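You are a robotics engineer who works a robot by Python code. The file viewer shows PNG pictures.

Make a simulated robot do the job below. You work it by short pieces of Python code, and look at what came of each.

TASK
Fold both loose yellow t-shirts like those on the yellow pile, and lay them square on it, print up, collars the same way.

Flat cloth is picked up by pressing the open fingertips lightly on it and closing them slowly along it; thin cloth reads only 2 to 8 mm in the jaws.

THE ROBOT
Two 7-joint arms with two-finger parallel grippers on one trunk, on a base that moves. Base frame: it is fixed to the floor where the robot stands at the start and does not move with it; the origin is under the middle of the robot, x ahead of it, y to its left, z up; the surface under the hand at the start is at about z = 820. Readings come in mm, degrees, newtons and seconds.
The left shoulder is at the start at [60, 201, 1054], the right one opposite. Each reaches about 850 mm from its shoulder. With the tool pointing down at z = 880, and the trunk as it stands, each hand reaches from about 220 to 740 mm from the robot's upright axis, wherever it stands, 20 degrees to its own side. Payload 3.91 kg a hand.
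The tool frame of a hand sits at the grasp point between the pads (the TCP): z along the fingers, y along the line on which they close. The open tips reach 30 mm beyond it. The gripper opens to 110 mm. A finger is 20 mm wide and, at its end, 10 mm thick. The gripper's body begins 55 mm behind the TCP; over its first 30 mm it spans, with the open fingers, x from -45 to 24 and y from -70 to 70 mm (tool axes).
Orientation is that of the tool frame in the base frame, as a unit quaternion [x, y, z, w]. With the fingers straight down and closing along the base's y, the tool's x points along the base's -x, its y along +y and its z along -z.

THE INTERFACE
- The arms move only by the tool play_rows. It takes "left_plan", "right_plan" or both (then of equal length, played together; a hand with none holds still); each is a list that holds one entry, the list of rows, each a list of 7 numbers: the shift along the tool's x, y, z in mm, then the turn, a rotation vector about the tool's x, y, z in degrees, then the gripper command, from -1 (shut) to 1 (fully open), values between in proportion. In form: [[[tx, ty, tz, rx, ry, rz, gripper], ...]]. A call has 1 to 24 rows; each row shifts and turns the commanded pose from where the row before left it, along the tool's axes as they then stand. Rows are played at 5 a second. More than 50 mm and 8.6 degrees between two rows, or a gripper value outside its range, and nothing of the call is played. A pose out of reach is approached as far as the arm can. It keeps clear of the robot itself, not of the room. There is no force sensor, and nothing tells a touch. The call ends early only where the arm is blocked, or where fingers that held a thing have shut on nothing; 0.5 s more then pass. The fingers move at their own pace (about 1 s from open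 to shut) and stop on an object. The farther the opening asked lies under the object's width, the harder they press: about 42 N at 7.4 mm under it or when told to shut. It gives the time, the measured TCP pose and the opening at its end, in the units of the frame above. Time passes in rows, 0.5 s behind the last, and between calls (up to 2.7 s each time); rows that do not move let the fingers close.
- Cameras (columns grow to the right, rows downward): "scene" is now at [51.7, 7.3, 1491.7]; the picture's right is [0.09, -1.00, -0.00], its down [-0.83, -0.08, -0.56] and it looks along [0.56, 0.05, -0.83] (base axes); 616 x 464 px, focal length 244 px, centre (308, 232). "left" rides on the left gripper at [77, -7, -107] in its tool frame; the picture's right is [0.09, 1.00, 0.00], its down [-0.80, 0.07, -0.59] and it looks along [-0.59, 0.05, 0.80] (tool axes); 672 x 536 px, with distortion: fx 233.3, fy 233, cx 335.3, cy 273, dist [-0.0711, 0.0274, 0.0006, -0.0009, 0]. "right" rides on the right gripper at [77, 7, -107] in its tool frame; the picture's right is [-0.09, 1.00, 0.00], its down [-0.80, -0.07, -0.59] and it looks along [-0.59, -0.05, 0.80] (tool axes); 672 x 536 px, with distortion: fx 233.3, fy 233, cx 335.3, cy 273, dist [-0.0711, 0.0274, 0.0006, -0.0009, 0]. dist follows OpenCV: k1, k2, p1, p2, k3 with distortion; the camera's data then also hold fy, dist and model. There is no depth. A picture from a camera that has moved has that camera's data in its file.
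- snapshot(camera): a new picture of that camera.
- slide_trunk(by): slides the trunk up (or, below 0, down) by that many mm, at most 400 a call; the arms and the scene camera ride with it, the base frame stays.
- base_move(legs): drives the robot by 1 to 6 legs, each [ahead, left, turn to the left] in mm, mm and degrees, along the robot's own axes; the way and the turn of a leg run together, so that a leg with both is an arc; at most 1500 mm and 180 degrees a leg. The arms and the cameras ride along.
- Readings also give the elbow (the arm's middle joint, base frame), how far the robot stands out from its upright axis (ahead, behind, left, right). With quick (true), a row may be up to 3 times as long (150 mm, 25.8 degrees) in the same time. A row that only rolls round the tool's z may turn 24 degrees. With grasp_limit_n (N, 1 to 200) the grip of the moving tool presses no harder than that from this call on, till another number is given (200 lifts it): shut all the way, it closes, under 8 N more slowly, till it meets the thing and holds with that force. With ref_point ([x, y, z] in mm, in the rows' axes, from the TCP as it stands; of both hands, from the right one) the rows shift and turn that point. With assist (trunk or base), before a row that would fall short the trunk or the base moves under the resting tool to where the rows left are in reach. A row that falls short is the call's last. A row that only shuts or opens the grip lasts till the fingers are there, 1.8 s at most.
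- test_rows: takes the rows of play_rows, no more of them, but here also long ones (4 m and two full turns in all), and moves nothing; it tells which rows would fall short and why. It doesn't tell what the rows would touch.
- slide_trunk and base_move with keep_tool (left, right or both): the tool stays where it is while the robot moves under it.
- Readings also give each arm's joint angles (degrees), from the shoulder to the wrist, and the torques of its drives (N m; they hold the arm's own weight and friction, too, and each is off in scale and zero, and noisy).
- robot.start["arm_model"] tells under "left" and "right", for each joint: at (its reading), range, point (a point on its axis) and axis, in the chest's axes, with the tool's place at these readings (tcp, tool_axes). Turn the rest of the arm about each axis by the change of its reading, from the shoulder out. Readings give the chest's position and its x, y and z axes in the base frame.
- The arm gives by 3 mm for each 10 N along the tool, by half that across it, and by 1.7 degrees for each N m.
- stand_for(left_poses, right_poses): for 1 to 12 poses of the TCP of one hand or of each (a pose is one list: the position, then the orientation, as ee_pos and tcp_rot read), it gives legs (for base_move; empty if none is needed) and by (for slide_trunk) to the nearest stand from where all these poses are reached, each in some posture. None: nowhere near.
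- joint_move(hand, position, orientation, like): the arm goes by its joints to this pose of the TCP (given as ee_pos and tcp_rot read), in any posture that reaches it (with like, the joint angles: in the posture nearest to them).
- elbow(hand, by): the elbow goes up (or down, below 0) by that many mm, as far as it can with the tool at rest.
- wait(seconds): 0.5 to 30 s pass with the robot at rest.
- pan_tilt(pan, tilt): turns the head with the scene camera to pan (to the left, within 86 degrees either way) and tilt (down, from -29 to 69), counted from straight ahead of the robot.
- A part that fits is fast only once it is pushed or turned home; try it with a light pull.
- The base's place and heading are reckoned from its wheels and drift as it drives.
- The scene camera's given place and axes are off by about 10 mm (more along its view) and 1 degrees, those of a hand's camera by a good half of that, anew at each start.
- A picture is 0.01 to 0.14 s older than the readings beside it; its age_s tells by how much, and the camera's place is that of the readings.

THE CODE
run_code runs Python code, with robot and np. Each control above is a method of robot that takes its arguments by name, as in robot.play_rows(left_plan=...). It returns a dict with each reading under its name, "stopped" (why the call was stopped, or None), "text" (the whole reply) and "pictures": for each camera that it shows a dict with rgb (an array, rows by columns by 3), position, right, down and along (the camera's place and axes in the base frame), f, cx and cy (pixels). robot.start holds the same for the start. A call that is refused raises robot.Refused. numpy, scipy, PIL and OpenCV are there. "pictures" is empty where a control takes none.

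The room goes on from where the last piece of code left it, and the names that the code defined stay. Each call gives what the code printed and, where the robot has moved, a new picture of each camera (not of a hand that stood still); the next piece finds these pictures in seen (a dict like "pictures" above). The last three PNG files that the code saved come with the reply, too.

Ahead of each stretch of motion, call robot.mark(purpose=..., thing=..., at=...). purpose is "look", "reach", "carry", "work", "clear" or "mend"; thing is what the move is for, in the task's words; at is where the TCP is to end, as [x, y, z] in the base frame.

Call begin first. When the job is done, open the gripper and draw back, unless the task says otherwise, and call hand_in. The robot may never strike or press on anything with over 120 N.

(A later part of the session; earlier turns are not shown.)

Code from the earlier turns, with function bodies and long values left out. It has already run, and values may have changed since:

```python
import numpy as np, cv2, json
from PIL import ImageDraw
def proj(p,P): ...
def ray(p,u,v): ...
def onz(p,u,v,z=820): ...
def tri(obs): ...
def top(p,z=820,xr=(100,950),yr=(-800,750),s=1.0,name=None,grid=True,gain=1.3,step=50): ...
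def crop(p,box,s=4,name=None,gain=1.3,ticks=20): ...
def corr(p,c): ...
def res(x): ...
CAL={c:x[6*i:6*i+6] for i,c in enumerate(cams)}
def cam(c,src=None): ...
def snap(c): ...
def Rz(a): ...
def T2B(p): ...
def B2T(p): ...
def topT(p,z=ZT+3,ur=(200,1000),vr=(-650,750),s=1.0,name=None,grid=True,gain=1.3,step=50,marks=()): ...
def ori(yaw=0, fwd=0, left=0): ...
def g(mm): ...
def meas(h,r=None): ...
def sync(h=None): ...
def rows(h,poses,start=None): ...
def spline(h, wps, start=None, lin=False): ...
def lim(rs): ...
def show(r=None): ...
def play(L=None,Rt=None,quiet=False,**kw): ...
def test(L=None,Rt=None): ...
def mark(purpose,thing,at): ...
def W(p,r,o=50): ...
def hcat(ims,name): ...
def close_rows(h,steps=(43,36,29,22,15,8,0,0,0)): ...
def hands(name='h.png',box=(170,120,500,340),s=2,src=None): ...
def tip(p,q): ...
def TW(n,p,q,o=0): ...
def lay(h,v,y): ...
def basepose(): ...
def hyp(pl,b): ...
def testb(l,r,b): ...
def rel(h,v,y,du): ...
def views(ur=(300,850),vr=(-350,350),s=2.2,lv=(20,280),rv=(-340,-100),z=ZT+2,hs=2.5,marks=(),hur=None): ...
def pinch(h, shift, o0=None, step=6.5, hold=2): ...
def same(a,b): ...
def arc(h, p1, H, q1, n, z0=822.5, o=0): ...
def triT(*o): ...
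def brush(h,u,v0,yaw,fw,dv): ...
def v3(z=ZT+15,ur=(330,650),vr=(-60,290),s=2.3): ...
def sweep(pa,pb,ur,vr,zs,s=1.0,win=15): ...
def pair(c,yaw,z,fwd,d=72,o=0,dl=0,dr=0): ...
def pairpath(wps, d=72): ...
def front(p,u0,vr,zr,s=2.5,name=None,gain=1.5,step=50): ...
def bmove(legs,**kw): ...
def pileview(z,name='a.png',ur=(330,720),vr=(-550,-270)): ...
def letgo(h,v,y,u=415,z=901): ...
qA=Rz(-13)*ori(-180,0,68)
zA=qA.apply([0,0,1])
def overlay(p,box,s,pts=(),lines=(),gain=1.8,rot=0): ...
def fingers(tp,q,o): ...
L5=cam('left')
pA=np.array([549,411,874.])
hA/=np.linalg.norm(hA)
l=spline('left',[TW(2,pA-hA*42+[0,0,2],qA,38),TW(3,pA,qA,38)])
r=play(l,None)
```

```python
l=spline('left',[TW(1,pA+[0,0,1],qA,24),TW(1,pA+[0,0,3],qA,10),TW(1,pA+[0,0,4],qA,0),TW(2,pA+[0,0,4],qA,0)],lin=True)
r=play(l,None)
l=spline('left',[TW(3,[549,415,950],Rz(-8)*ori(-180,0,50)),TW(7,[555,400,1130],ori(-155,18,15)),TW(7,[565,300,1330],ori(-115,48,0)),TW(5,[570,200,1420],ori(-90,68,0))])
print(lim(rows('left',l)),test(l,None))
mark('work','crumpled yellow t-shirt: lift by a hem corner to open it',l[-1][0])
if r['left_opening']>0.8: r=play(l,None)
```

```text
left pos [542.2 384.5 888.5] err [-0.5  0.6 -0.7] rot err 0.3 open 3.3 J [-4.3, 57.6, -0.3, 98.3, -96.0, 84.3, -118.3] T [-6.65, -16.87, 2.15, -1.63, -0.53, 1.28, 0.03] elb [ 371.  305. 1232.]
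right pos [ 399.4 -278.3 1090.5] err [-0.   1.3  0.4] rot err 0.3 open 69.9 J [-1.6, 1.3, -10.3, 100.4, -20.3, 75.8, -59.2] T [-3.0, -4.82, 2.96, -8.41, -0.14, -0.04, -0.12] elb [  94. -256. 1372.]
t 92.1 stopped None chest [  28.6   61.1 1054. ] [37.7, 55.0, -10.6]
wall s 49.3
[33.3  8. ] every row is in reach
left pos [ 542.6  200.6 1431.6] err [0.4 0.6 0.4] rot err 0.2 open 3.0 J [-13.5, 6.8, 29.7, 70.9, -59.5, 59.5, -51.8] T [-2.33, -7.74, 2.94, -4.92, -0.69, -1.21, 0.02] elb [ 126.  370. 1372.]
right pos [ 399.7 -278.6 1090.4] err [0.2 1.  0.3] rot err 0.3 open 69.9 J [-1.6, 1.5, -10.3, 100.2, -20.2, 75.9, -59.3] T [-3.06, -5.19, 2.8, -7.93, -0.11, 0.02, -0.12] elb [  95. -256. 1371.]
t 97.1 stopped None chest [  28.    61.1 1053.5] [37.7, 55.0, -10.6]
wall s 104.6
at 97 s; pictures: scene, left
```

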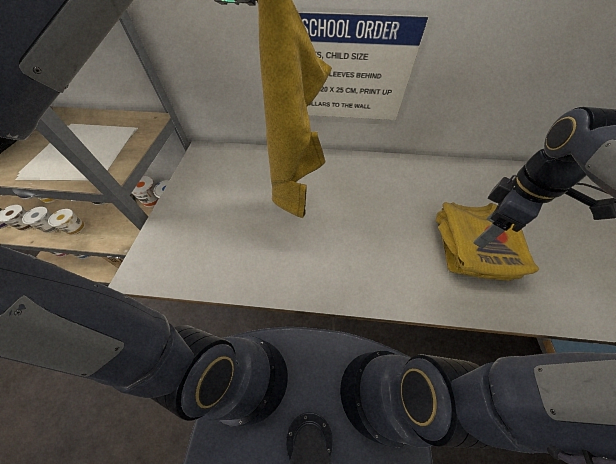

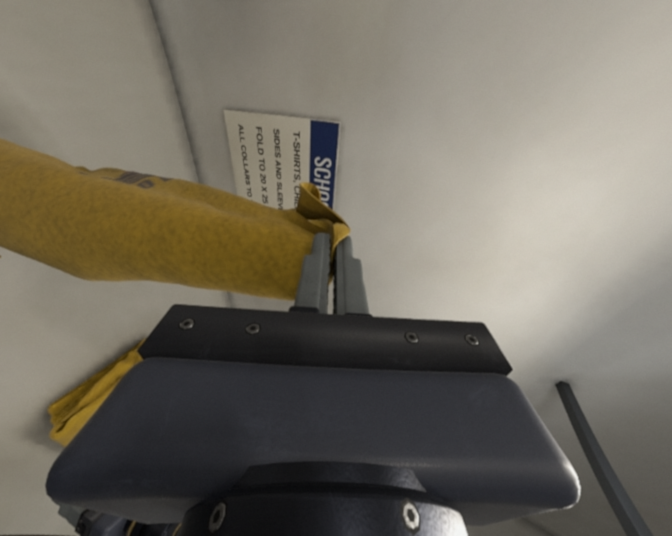

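```python
P5={c:robot.snapshot(camera=c)['pictures'][c] for c in ('scene','left','right')}
S5=corr(P5['scene'],CAL['scene'])
hcat([crop(P5['scene'],(230,0,360,230),5,gain=1.9),front(S5,570,(0,320),(800,1420),s=1.85,gain=1.9)],'a.png')
crop(P5['left'],(0,110,380,330),4,'b.png',gain=1.7)
```

```text
at 100 s; pictures: a.png, b.png
```

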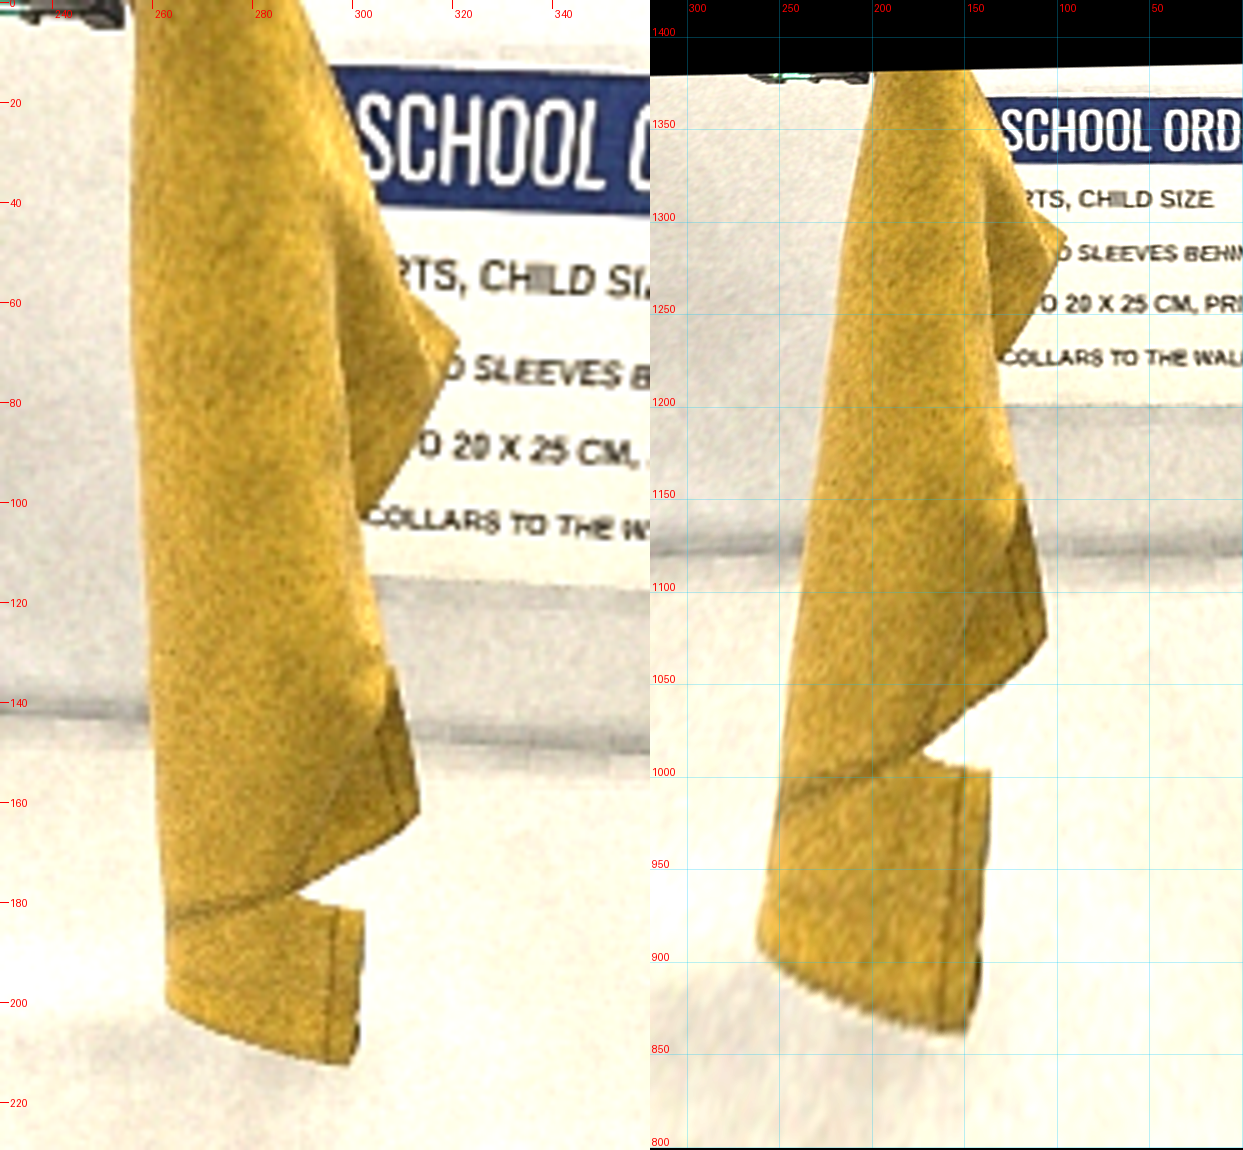

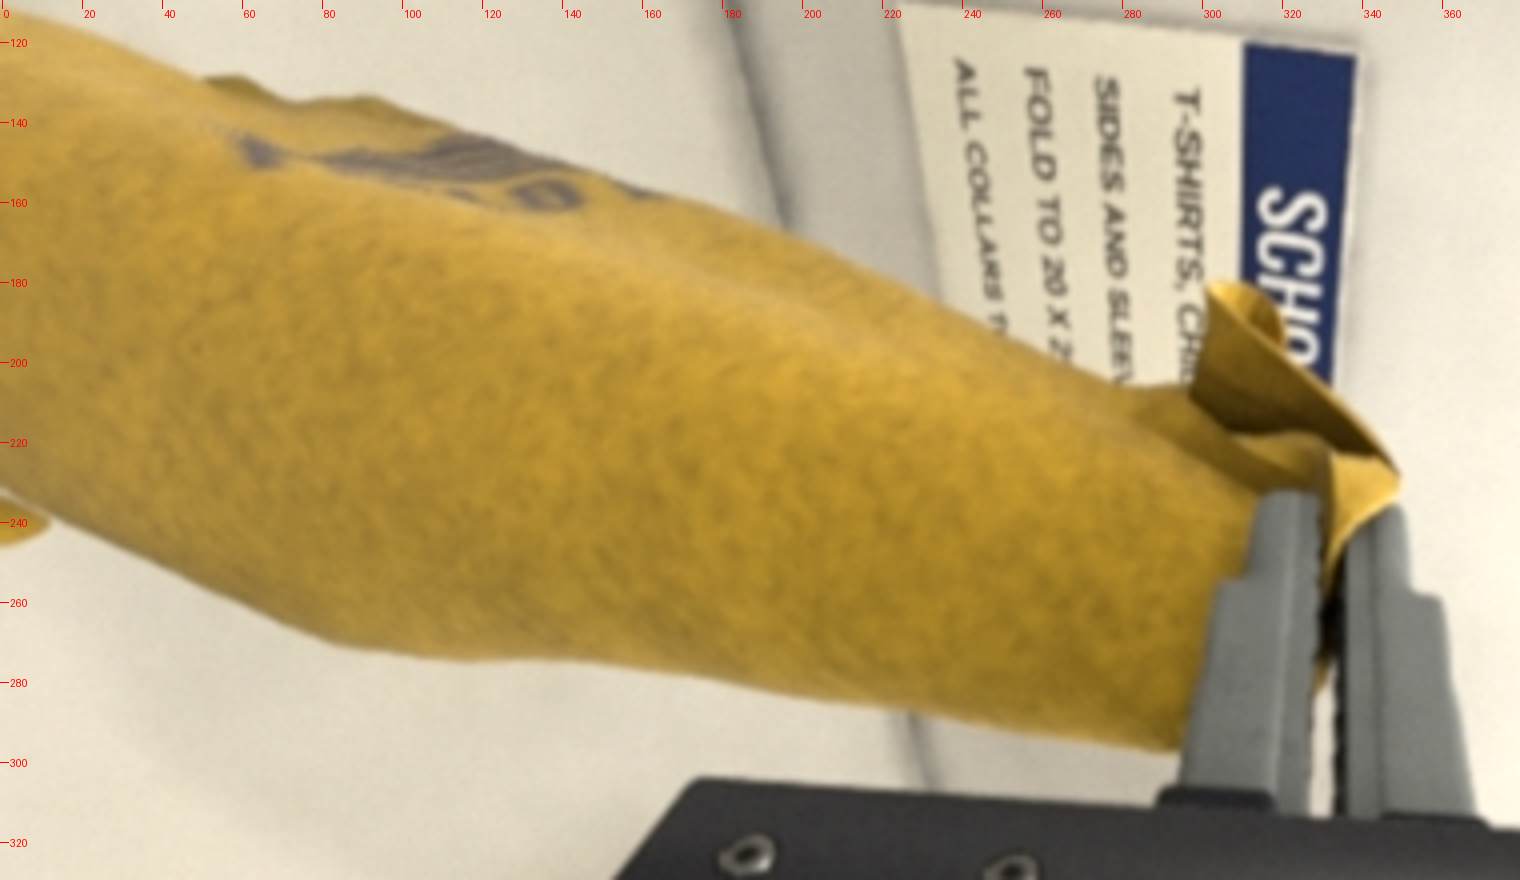

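```python
qB=ori(90,0,72)
mark('reach','crumpled yellow t-shirt: second hem corner',[570,100,1085])
rr=spline('right',[TW(11,[550,-25,1110],qB,50)])
print(lim(rows('right',rr)),test(None,rr))
r=play(None,rr)
P6={c:robot.snapshot(camera=c)['pictures'][c] for c in ('scene','right')}
crop(P6['right'],(180,0,500,330),4,gain=1.8).rotate(180).save('a.png')
crop(P6['scene'],(240,0,400,230),5,'b.png',gain=1.7)
```

```text
[24.8  7.2] every row is in reach
left pos [ 542.5  201.4 1431.1] err [ 0.3  1.4 -0.1] rot err 0.3 open 3.0 J [-13.4, 6.6, 29.7, 71.0, -59.3, 59.5, -52.0] T [-2.86, -6.73, 3.41, -5.68, -0.76, -1.17, 0.07] elb [ 125.  370. 1372.]
right pos [ 549.8  -52.2 1119.3] err [-0.2  1.3  0. ] rot err 0.1 open 48.9 J [10.4, 32.2, 5.3, 82.0, 50.0, 78.9, -112.0] T [-6.36, -11.84, 4.17, -7.03, 1.4, 0.23, -0.11] elb [ 263. -269. 1311.]
t 103.0 stopped None chest [  28.5   61.3 1053.5] [37.7, 55.0, -10.6]
wall s 23.0
at 103 s; pictures: scene, right, a.png, b.png
```

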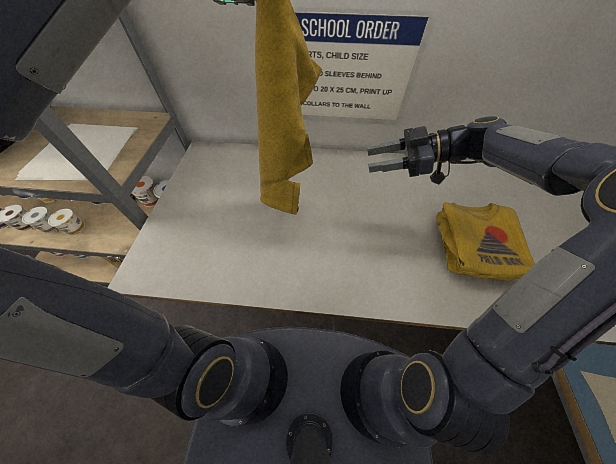

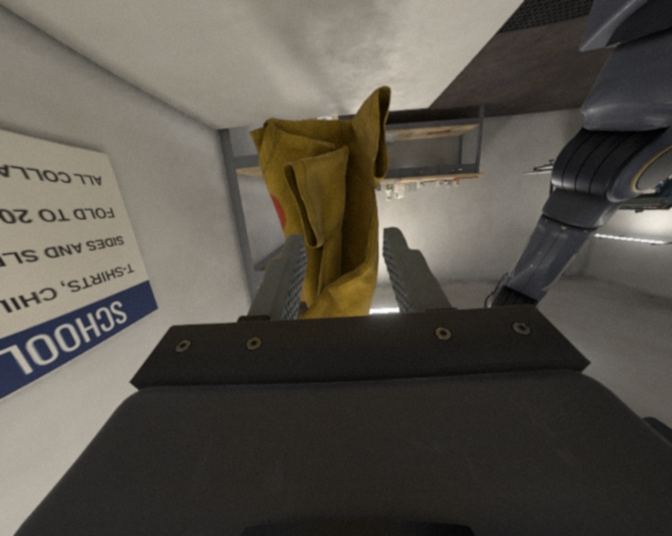

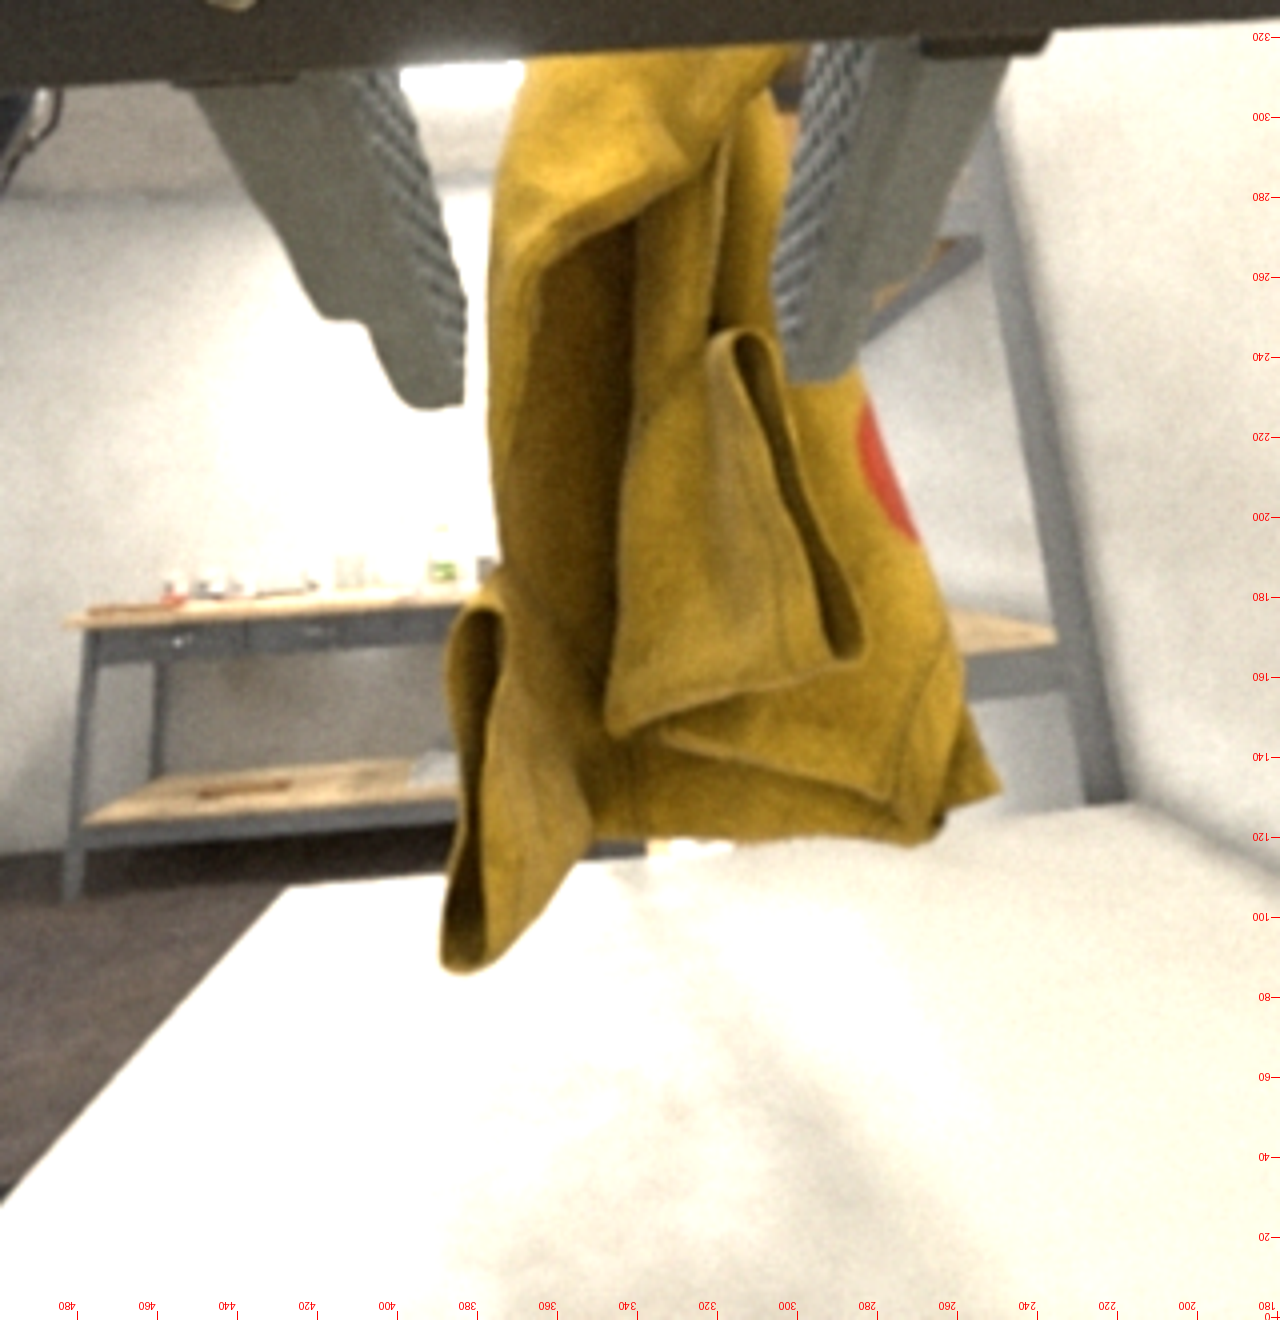

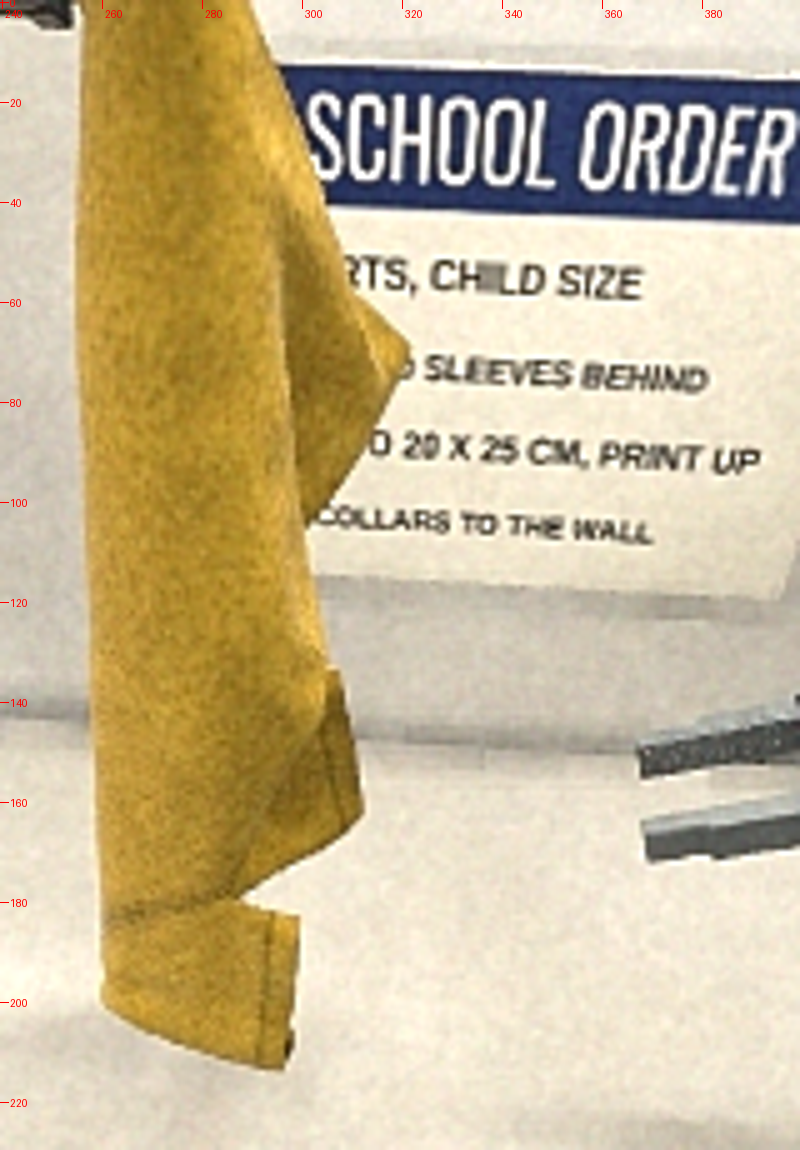

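```python
R6=corr(P6['right'],CAL['right']);S6=corr(P6['scene'],CAL['scene'])
print('A sleeve tip',triT((R6,285,165),(S6,312,162)),'top',triT((R6,315,246),(S6,307,133)))
print('B sleeve tip',triT((R6,383,87),(S6,296,213)),'top',triT((R6,378,179),(S6,299,183)))
print('seam',triT((R6,322,288),(S6,300,103)))
for u in (570,600,630,660):
    d=ray(S6,321,69);d=B2T(d);o=B2T(S6['position']);X=o+d*(u-o[0])/d[0];print(X,proj(R6,T2B(X)))
qB=ori(90,0,62)
rr=spline('right',[TW(6,[590,-10,1300],qB,50)])
print(lim(rows('right',rr)),test(None,rr))
mark('reach','crumpled yellow t-shirt: second hem corner',[600,90,1285])
r=play(None,rr)
P7={c:robot.snapshot(camera=c)['pictures'][c] for c in ('scene','right','left')}
crop(P7['right'],(200,60,480,330),4,gain=1.5).rotate(180).save('a.png')
crop(P7['scene'],(240,0,400,130),7,'b.png',gain=1.7)
```

```text
A sleeve tip (array([ 608.4,  112.6, 1043.2]), np.float64(0.0)) top (array([ 587. ,  124.2, 1144. ]), np.float64(1.4))
B sleeve tip (array([489.3, 145.1, 963.9]), np.float64(0.1)) top (array([ 501.1,  134.7, 1066.9]), np.float64(0.7))
seam (array([ 586.8,  140. , 1212. ]), np.float64(2.8))
[ 570.     95.51 1290.17] [335.69 354.22]
[ 600.     97.1  1277.54] [313.36 347.01]
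[ 630.     98.68 1264.92] [290.92 339.66]
[ 660.    100.27 1252.29] [268.46 332.19]
[33.3  1.7] every row is in reach
left pos [ 542.4  201.6 1431.2] err [ 0.2  1.6 -0. ] rot err 0.3 open 3.0 J [-13.4, 6.6, 29.7, 71.0, -59.3, 59.6, -52.0] T [-2.96, -7.8, 2.99, -5.0, -0.73, -1.06, 0.09] elb [ 125.  370. 1372.]
right pos [ 590.1  -34.1 1313.5] err [ 0.1  2.4 -0.6] rot err 0.3 open 48.9 J [-4.1, 37.7, 5.3, 34.7, 38.5, 98.4, -72.9] T [-7.32, -12.34, 3.3, -7.72, 1.38, -0.33, -0.15] elb [ 292. -217. 1310.]
t 105.2 stopped None chest [  28.6   61.4 1053.5] [37.7, 55.0, -10.6]
wall s 12.8
at 105 s; pictures: scene, right, a.png, b.png
```

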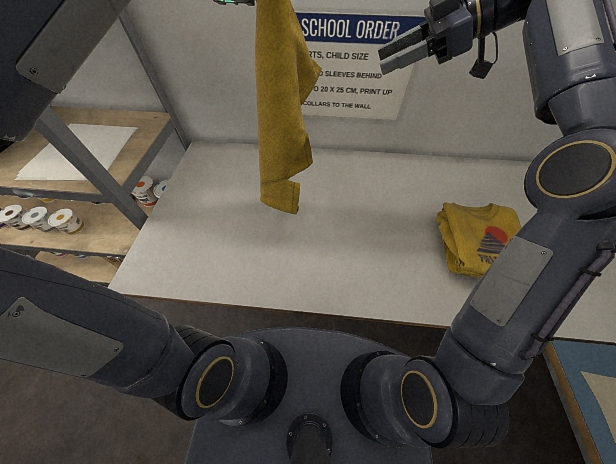

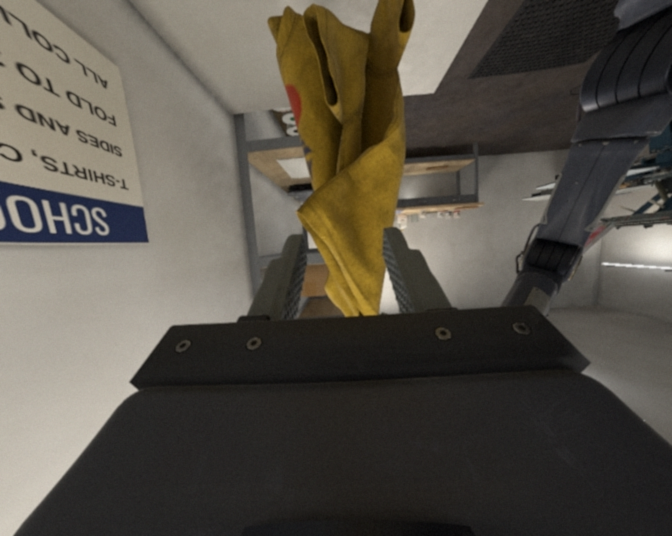

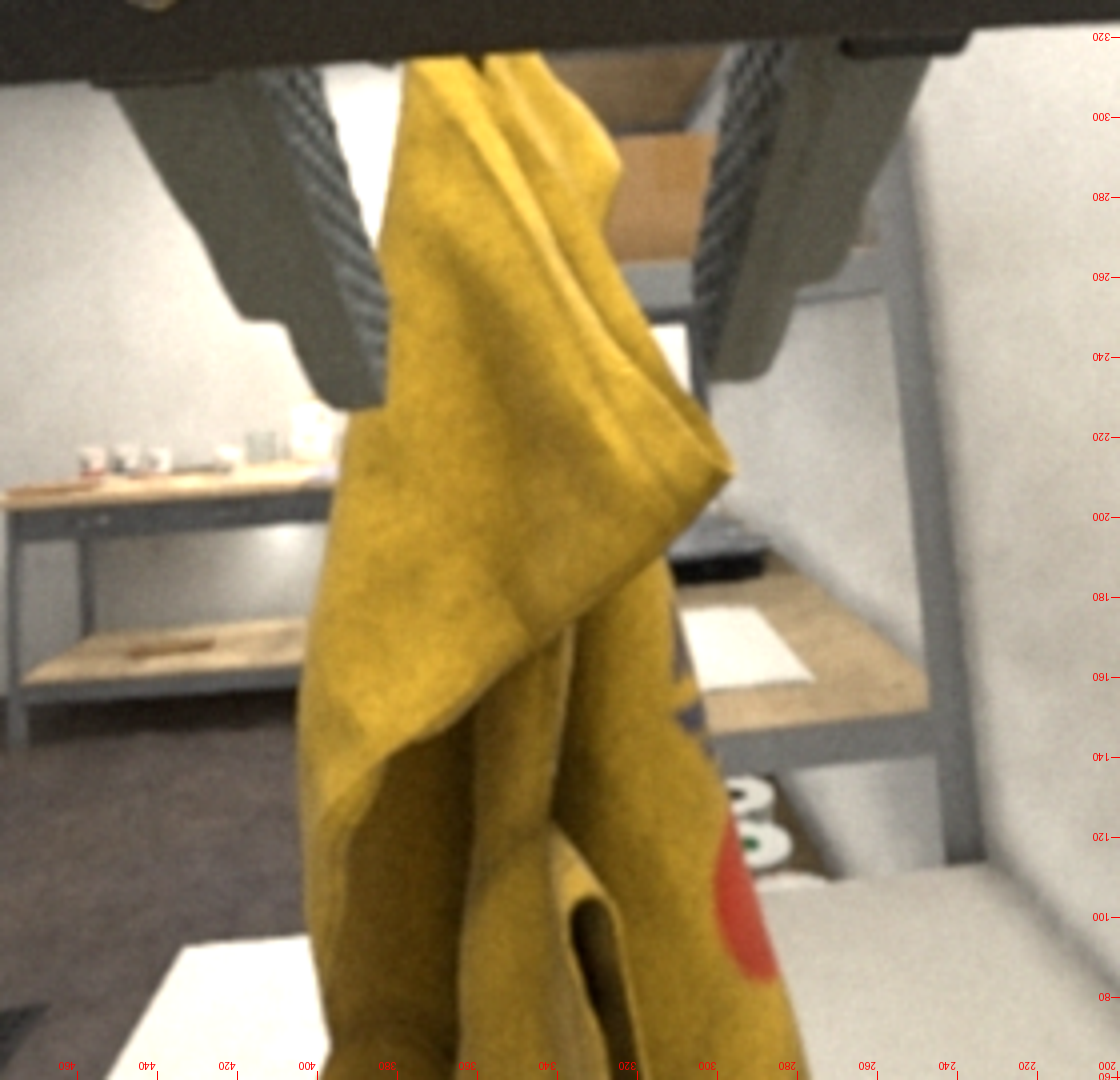

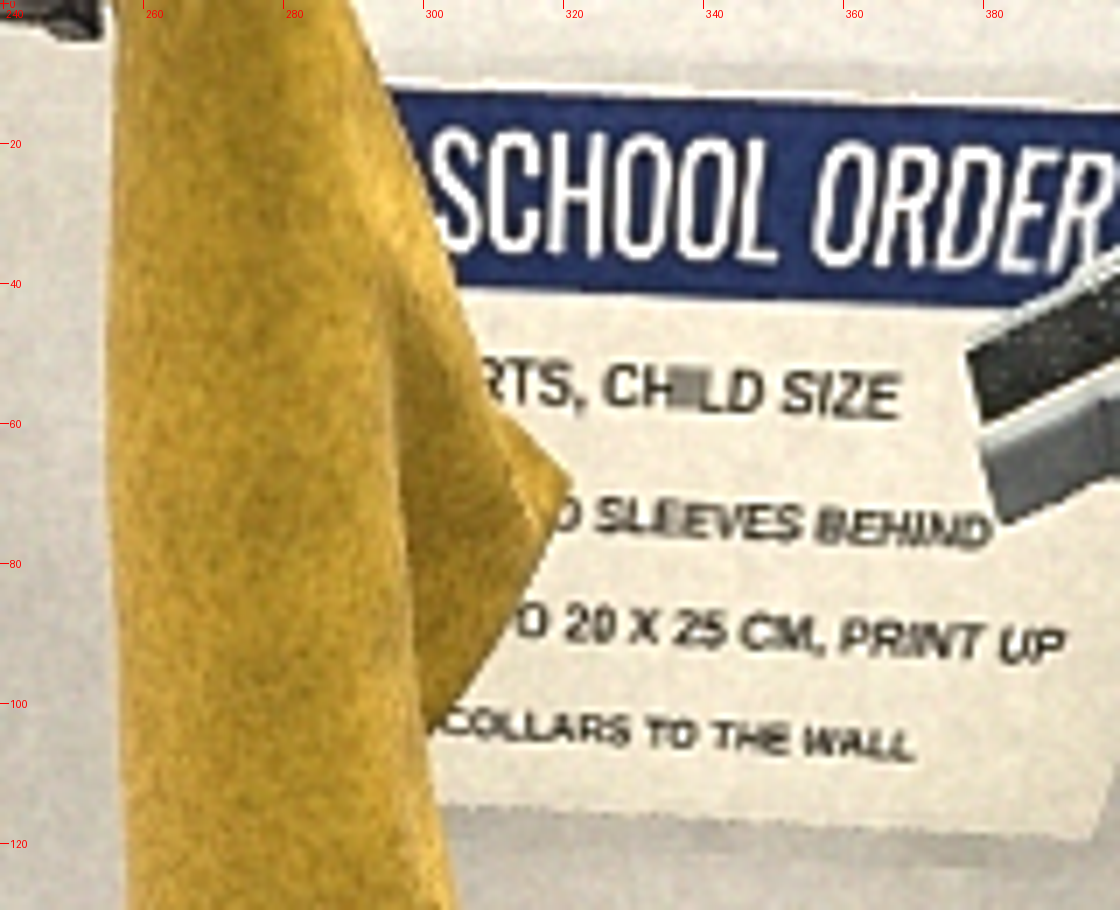

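```python
R7=corr(P7['right'],CAL['right']);S7=corr(P7['scene'],CAL['scene'])
B,e=triT((R7,296,211),(S7,321.3,68.5));print('B',B,e)
def match(pa,uv,pb,poly):
    best=None
    for a,b in zip(poly[:-1],poly[1:]):
        for t in np.linspace(0,1,41):
            w=np.array(a)*(1-t)+np.array(b)*t;X,e=tri([(pa,*uv),(pb,*w)]);e=np.abs(e).max()
            if best is None or e<best[0]: best=(e,B2T(X),w)
    return best
side=[(296,211),(312,195),(335,174),(360,154),(381,141)];hem=[(296,211),(314,232),(330,250),(345,280),(362,312)]
sp=[match(S7,uv,R7,side) for uv in [(317,77),(311,89),(304,101)]];hp=[match(S7,uv,R7,hem) for uv in [(311,59),(304,38),(297,20)]]
for a in sp+hp: print(a)
crop(P7['left'],(240,150,400,320),6,'a.png',gain=1.6)
```

```text
B [ 636.9   98.7 1263.6] 0.5
(np.float64(0.1), array([ 624.88,  106.22, 1251.94]), array([307.2, 199.8]))
(np.float64(0.1), array([ 607.63,  116.92, 1235.78]), array([322.35, 185.55]))
(np.float64(0.1), array([ 590.74,  130.05, 1219.38]), array([336.25, 173.  ]))
(np.float64(0.1), array([ 624.97,  118.93, 1283.8 ]), array([311.3 , 228.85]))
(np.float64(0.1), array([ 599.18,  129.2 , 1326.03]), array([336., 262.]))
(np.float64(0.1), array([ 588.81,  139.2 , 1353.48]), array([345.85, 281.6 ]))
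at 105 s; pictures: a.png
```

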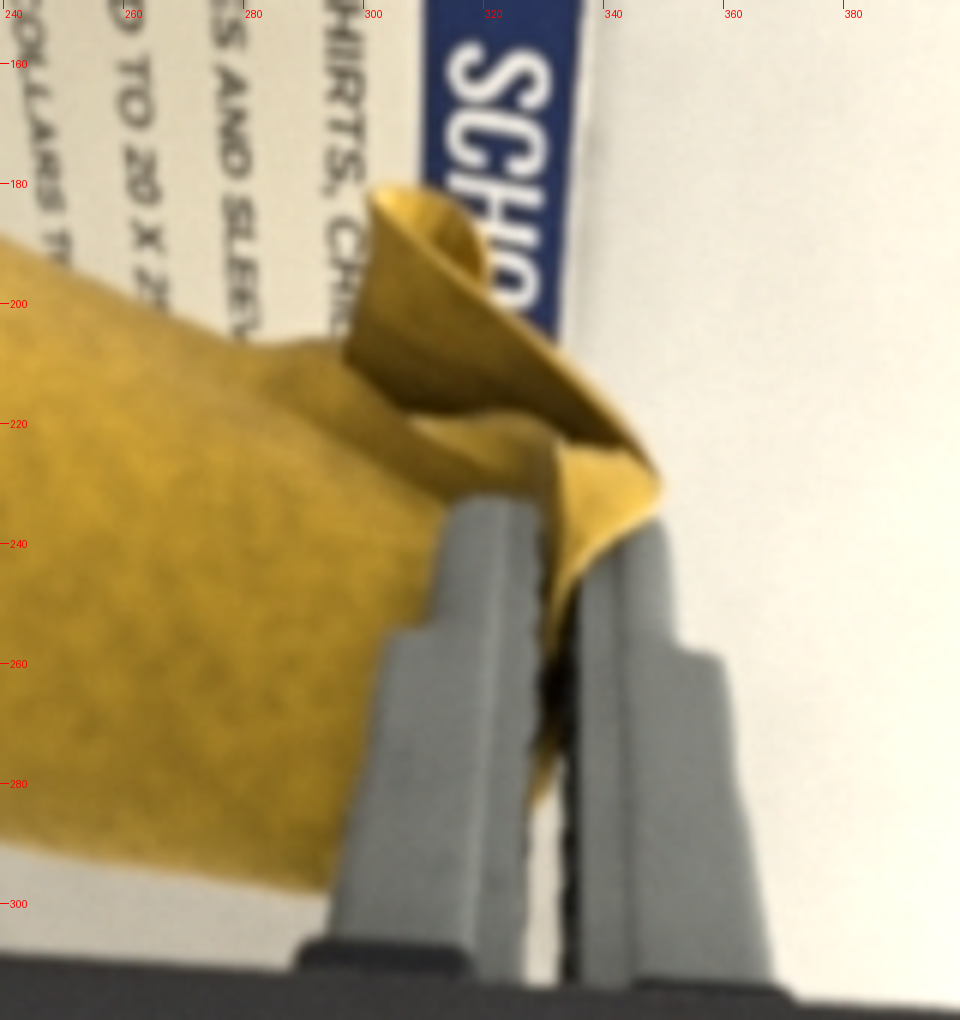

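```python
qB=Rz(5)*ori(90,0,74);zB=qB.apply([0,0,1]);pB=np.array([617,124,1263.])
rr=spline('right',[TW(3,pB-zB*45,qB,58),TW(3,pB,qB,58)])
print(lim(rows('right',rr)),test(None,rr))
mark('reach','crumpled yellow t-shirt: second hem corner',rr[-1][0])
r=play(None,rr)
crop(robot.snapshot(camera='right')['pictures']['right'],(240,120,440,330),5,gain=1.5).rotate(180).save('a.png')
```

```text
[40.7  4.3] every row is in reach
left pos [ 542.6  202.2 1431.1] err [ 0.4  2.2 -0.1] rot err 0.3 open 3.0 J [-13.4, 6.6, 29.7, 71.0, -59.3, 59.5, -52.0] T [-3.1, -7.35, 3.17, -5.22, -0.73, -1.12, 0.09] elb [ 125.  370. 1372.]
right pos [ 620.4   96.8 1270.6] err [ 0.9  1.5 -0.7] rot err 0.2 open 58.5 J [-10.6, 48.2, 8.5, 38.5, 46.9, 83.8, -79.3] T [-8.29, -13.2, 3.46, -8.99, 1.45, -0.14, -0.04] elb [ 334. -173. 1281.]
t 107.5 stopped None chest [  28.8   61.7 1053.7] [37.7, 55.0, -10.6]
wall s 16.6
at 108 s; pictures: scene, right, a.png
```

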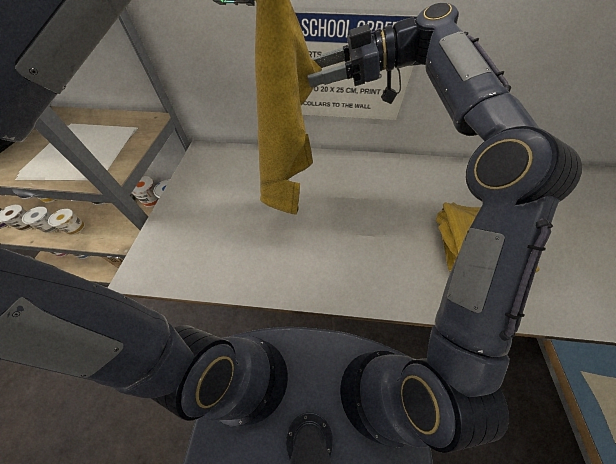

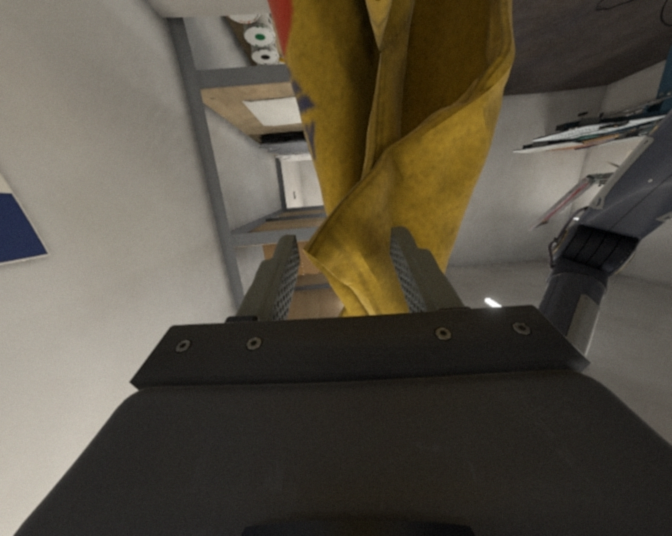

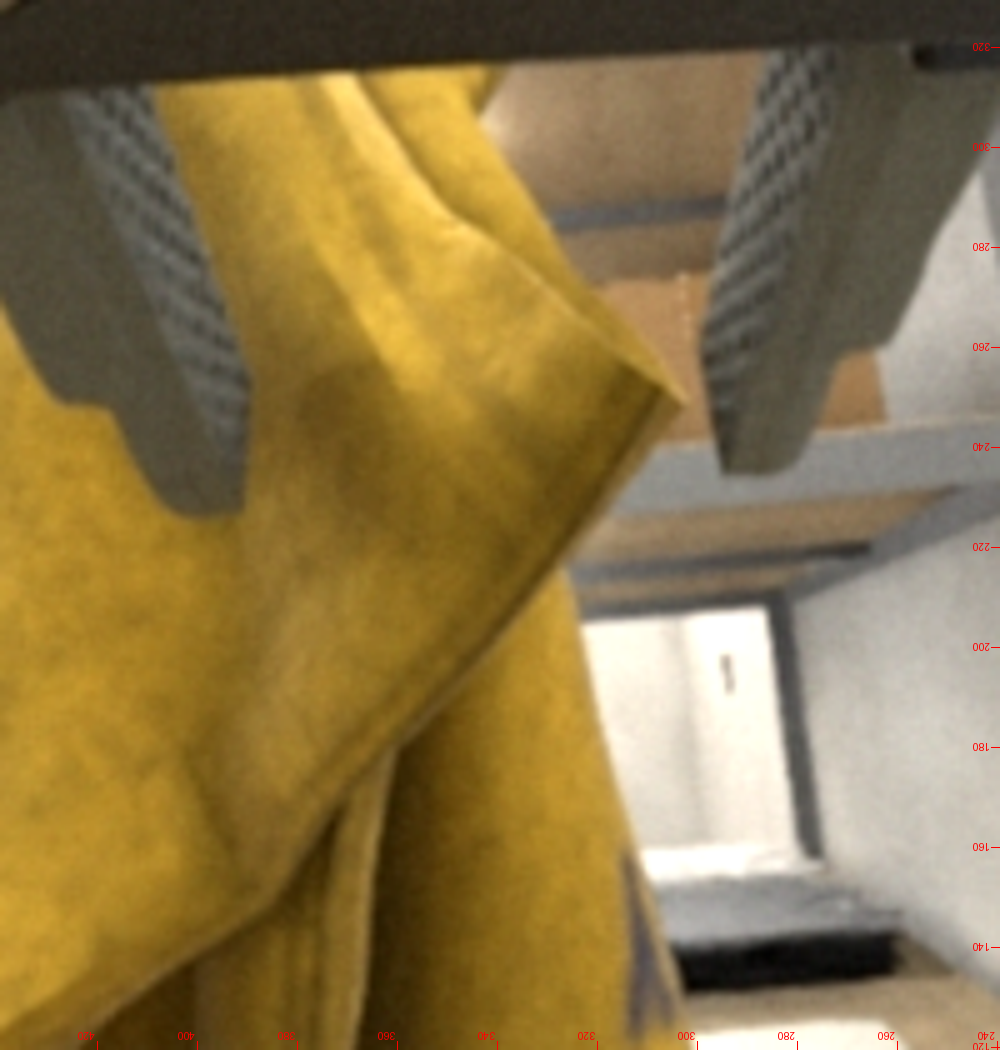

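```python
pB2=pB+zB*5
rr=spline('right',[TW(1,pB+zB*2,qB,44),TW(1,pB+zB*4,qB,30),TW(1,pB2,qB,15),TW(1,pB2,qB,0),TW(2,pB2,qB,0)],lin=True)
r=play(None,rr)
crop(robot.snapshot(camera='right')['pictures']['right'],(240,120,440,330),4,gain=1.5).rotate(180).save('a.png')
l=spline('left',[TW(9,[570,215,1350],ori(-90,55))]);rr=spline('right',[TW(9,[570,45,1350],Rz(25)*ori(90,55))])
print(lim(rows('left',l)),lim(rows('right',rr)),test(l,rr))
```

```text
left pos [ 542.5  202.1 1431.1] err [ 0.3  2.1 -0.1] rot err 0.3 open 3.0 J [-13.4, 6.6, 29.7, 71.0, -59.3, 59.5, -52.0] T [-3.12, -7.59, 3.29, -5.1, -0.73, -1.13, 0.07] elb [ 125.  370. 1372.]
right pos [ 619.6  100.9 1269.7] err [ 0.5  0.8 -0.2] rot err 0.1 open 3.6 J [-11.0, 48.4, 8.6, 38.6, 46.7, 83.4, -79.1] T [-8.8, -13.87, 3.51, -8.62, 1.48, -0.21, -0.12] elb [ 335. -172. 1281.]
t 113.8 stopped None chest [  28.7   61.7 1053.7] [37.7, 55.0, -10.6]
wall s 55.6
[7.3 1.4] [15.3  9.3] every row is in reach
at 114 s; pictures: scene, right, a.png
```

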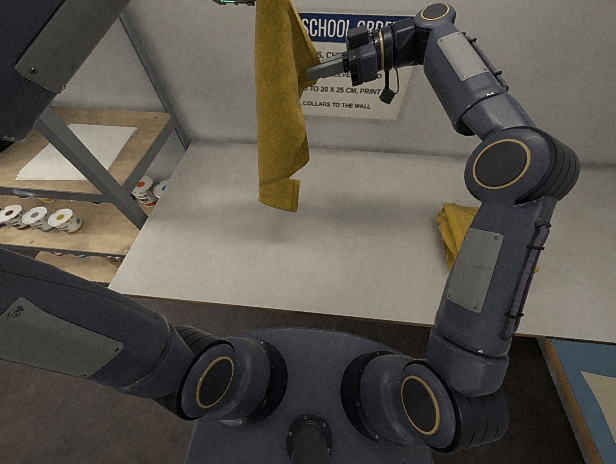

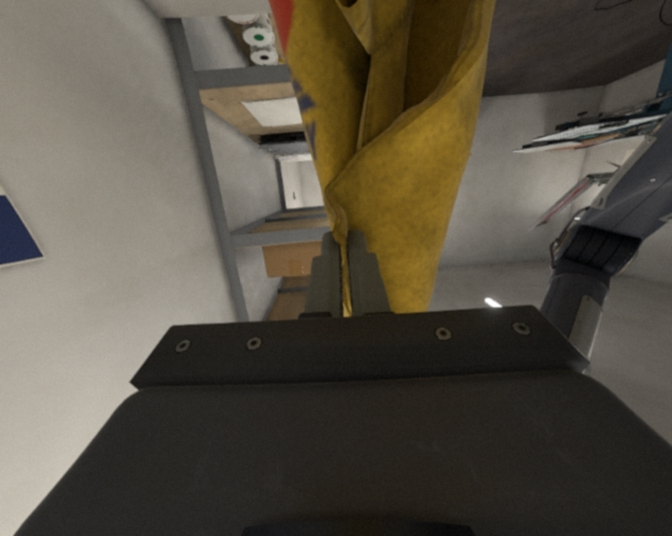

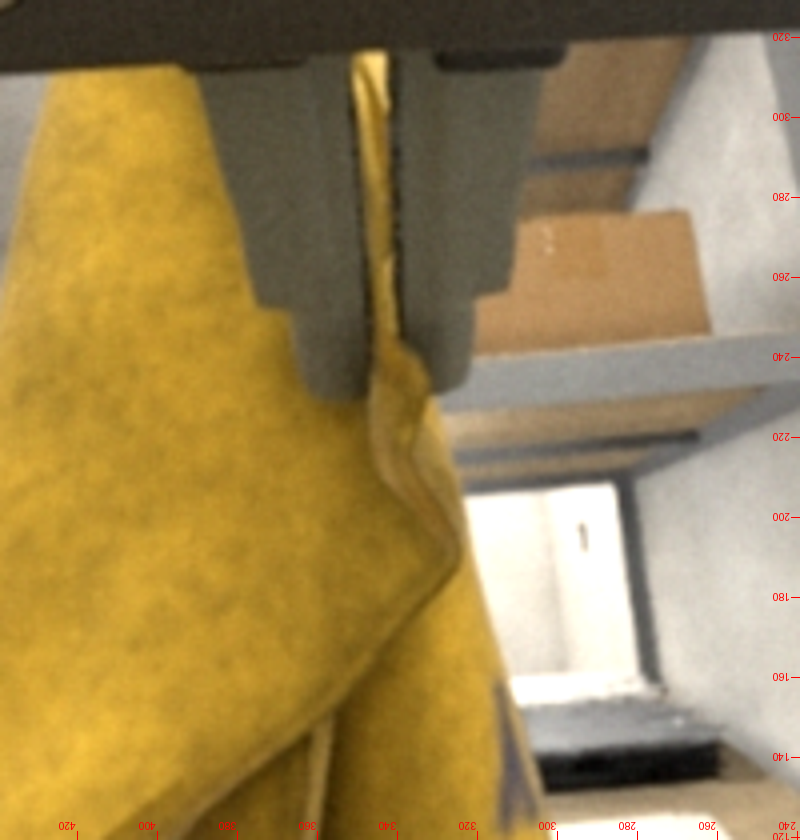

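```python
l=spline('left',[TW(11,[570,215,1355],ori(-90,55))]);rr=spline('right',[TW(11,[570,45,1355],Rz(25)*ori(90,55))])
print(lim(rows('left',l)),lim(rows('right',rr)),test(l,rr))
mark('work','crumpled yellow t-shirt: spread by the hem corners',rr[-1][0])
r=play(l,rr)
P8={c:robot.snapshot(camera=c)['pictures'][c] for c in ('scene','right','left')}
crop(P8['scene'],(220,0,420,250),5,'a.png',gain=1.6)
hcat([crop(P8['left'],(200,130,420,330),4,gain=1.6),crop(P8['right'],(260,130,480,330),4,gain=1.6)],'b.png')
```

```text
[5.5 1.2] [12.8  7.6] every row is in reach
left pos [ 545.4  216.9 1372.2] err [-0.   1.9 -0. ] rot err 0.3 open 3.0 J [-10.0, 7.7, 28.1, 72.1, -49.5, 65.0, -57.0] T [-3.73, -7.41, 3.35, -4.84, -0.65, -0.79, 0.13] elb [ 131.  371. 1371.]
right pos [ 547.9   36.1 1372.8] err [0.2 1.4 0.6] rot err 0.1 open 3.6 J [-47.6, 15.1, -12.1, 66.2, -20.9, 55.8, -82.2] T [-4.18, -4.78, 2.32, -10.11, -0.34, -0.75, -0.15] elb [ 146. -190. 1383.]
t 117.1 stopped None chest [  28.1   61.8 1053.7] [37.7, 55.0, -10.6]
wall s 33.9
at 117 s; pictures: scene, right, left, a.png, b.png
```

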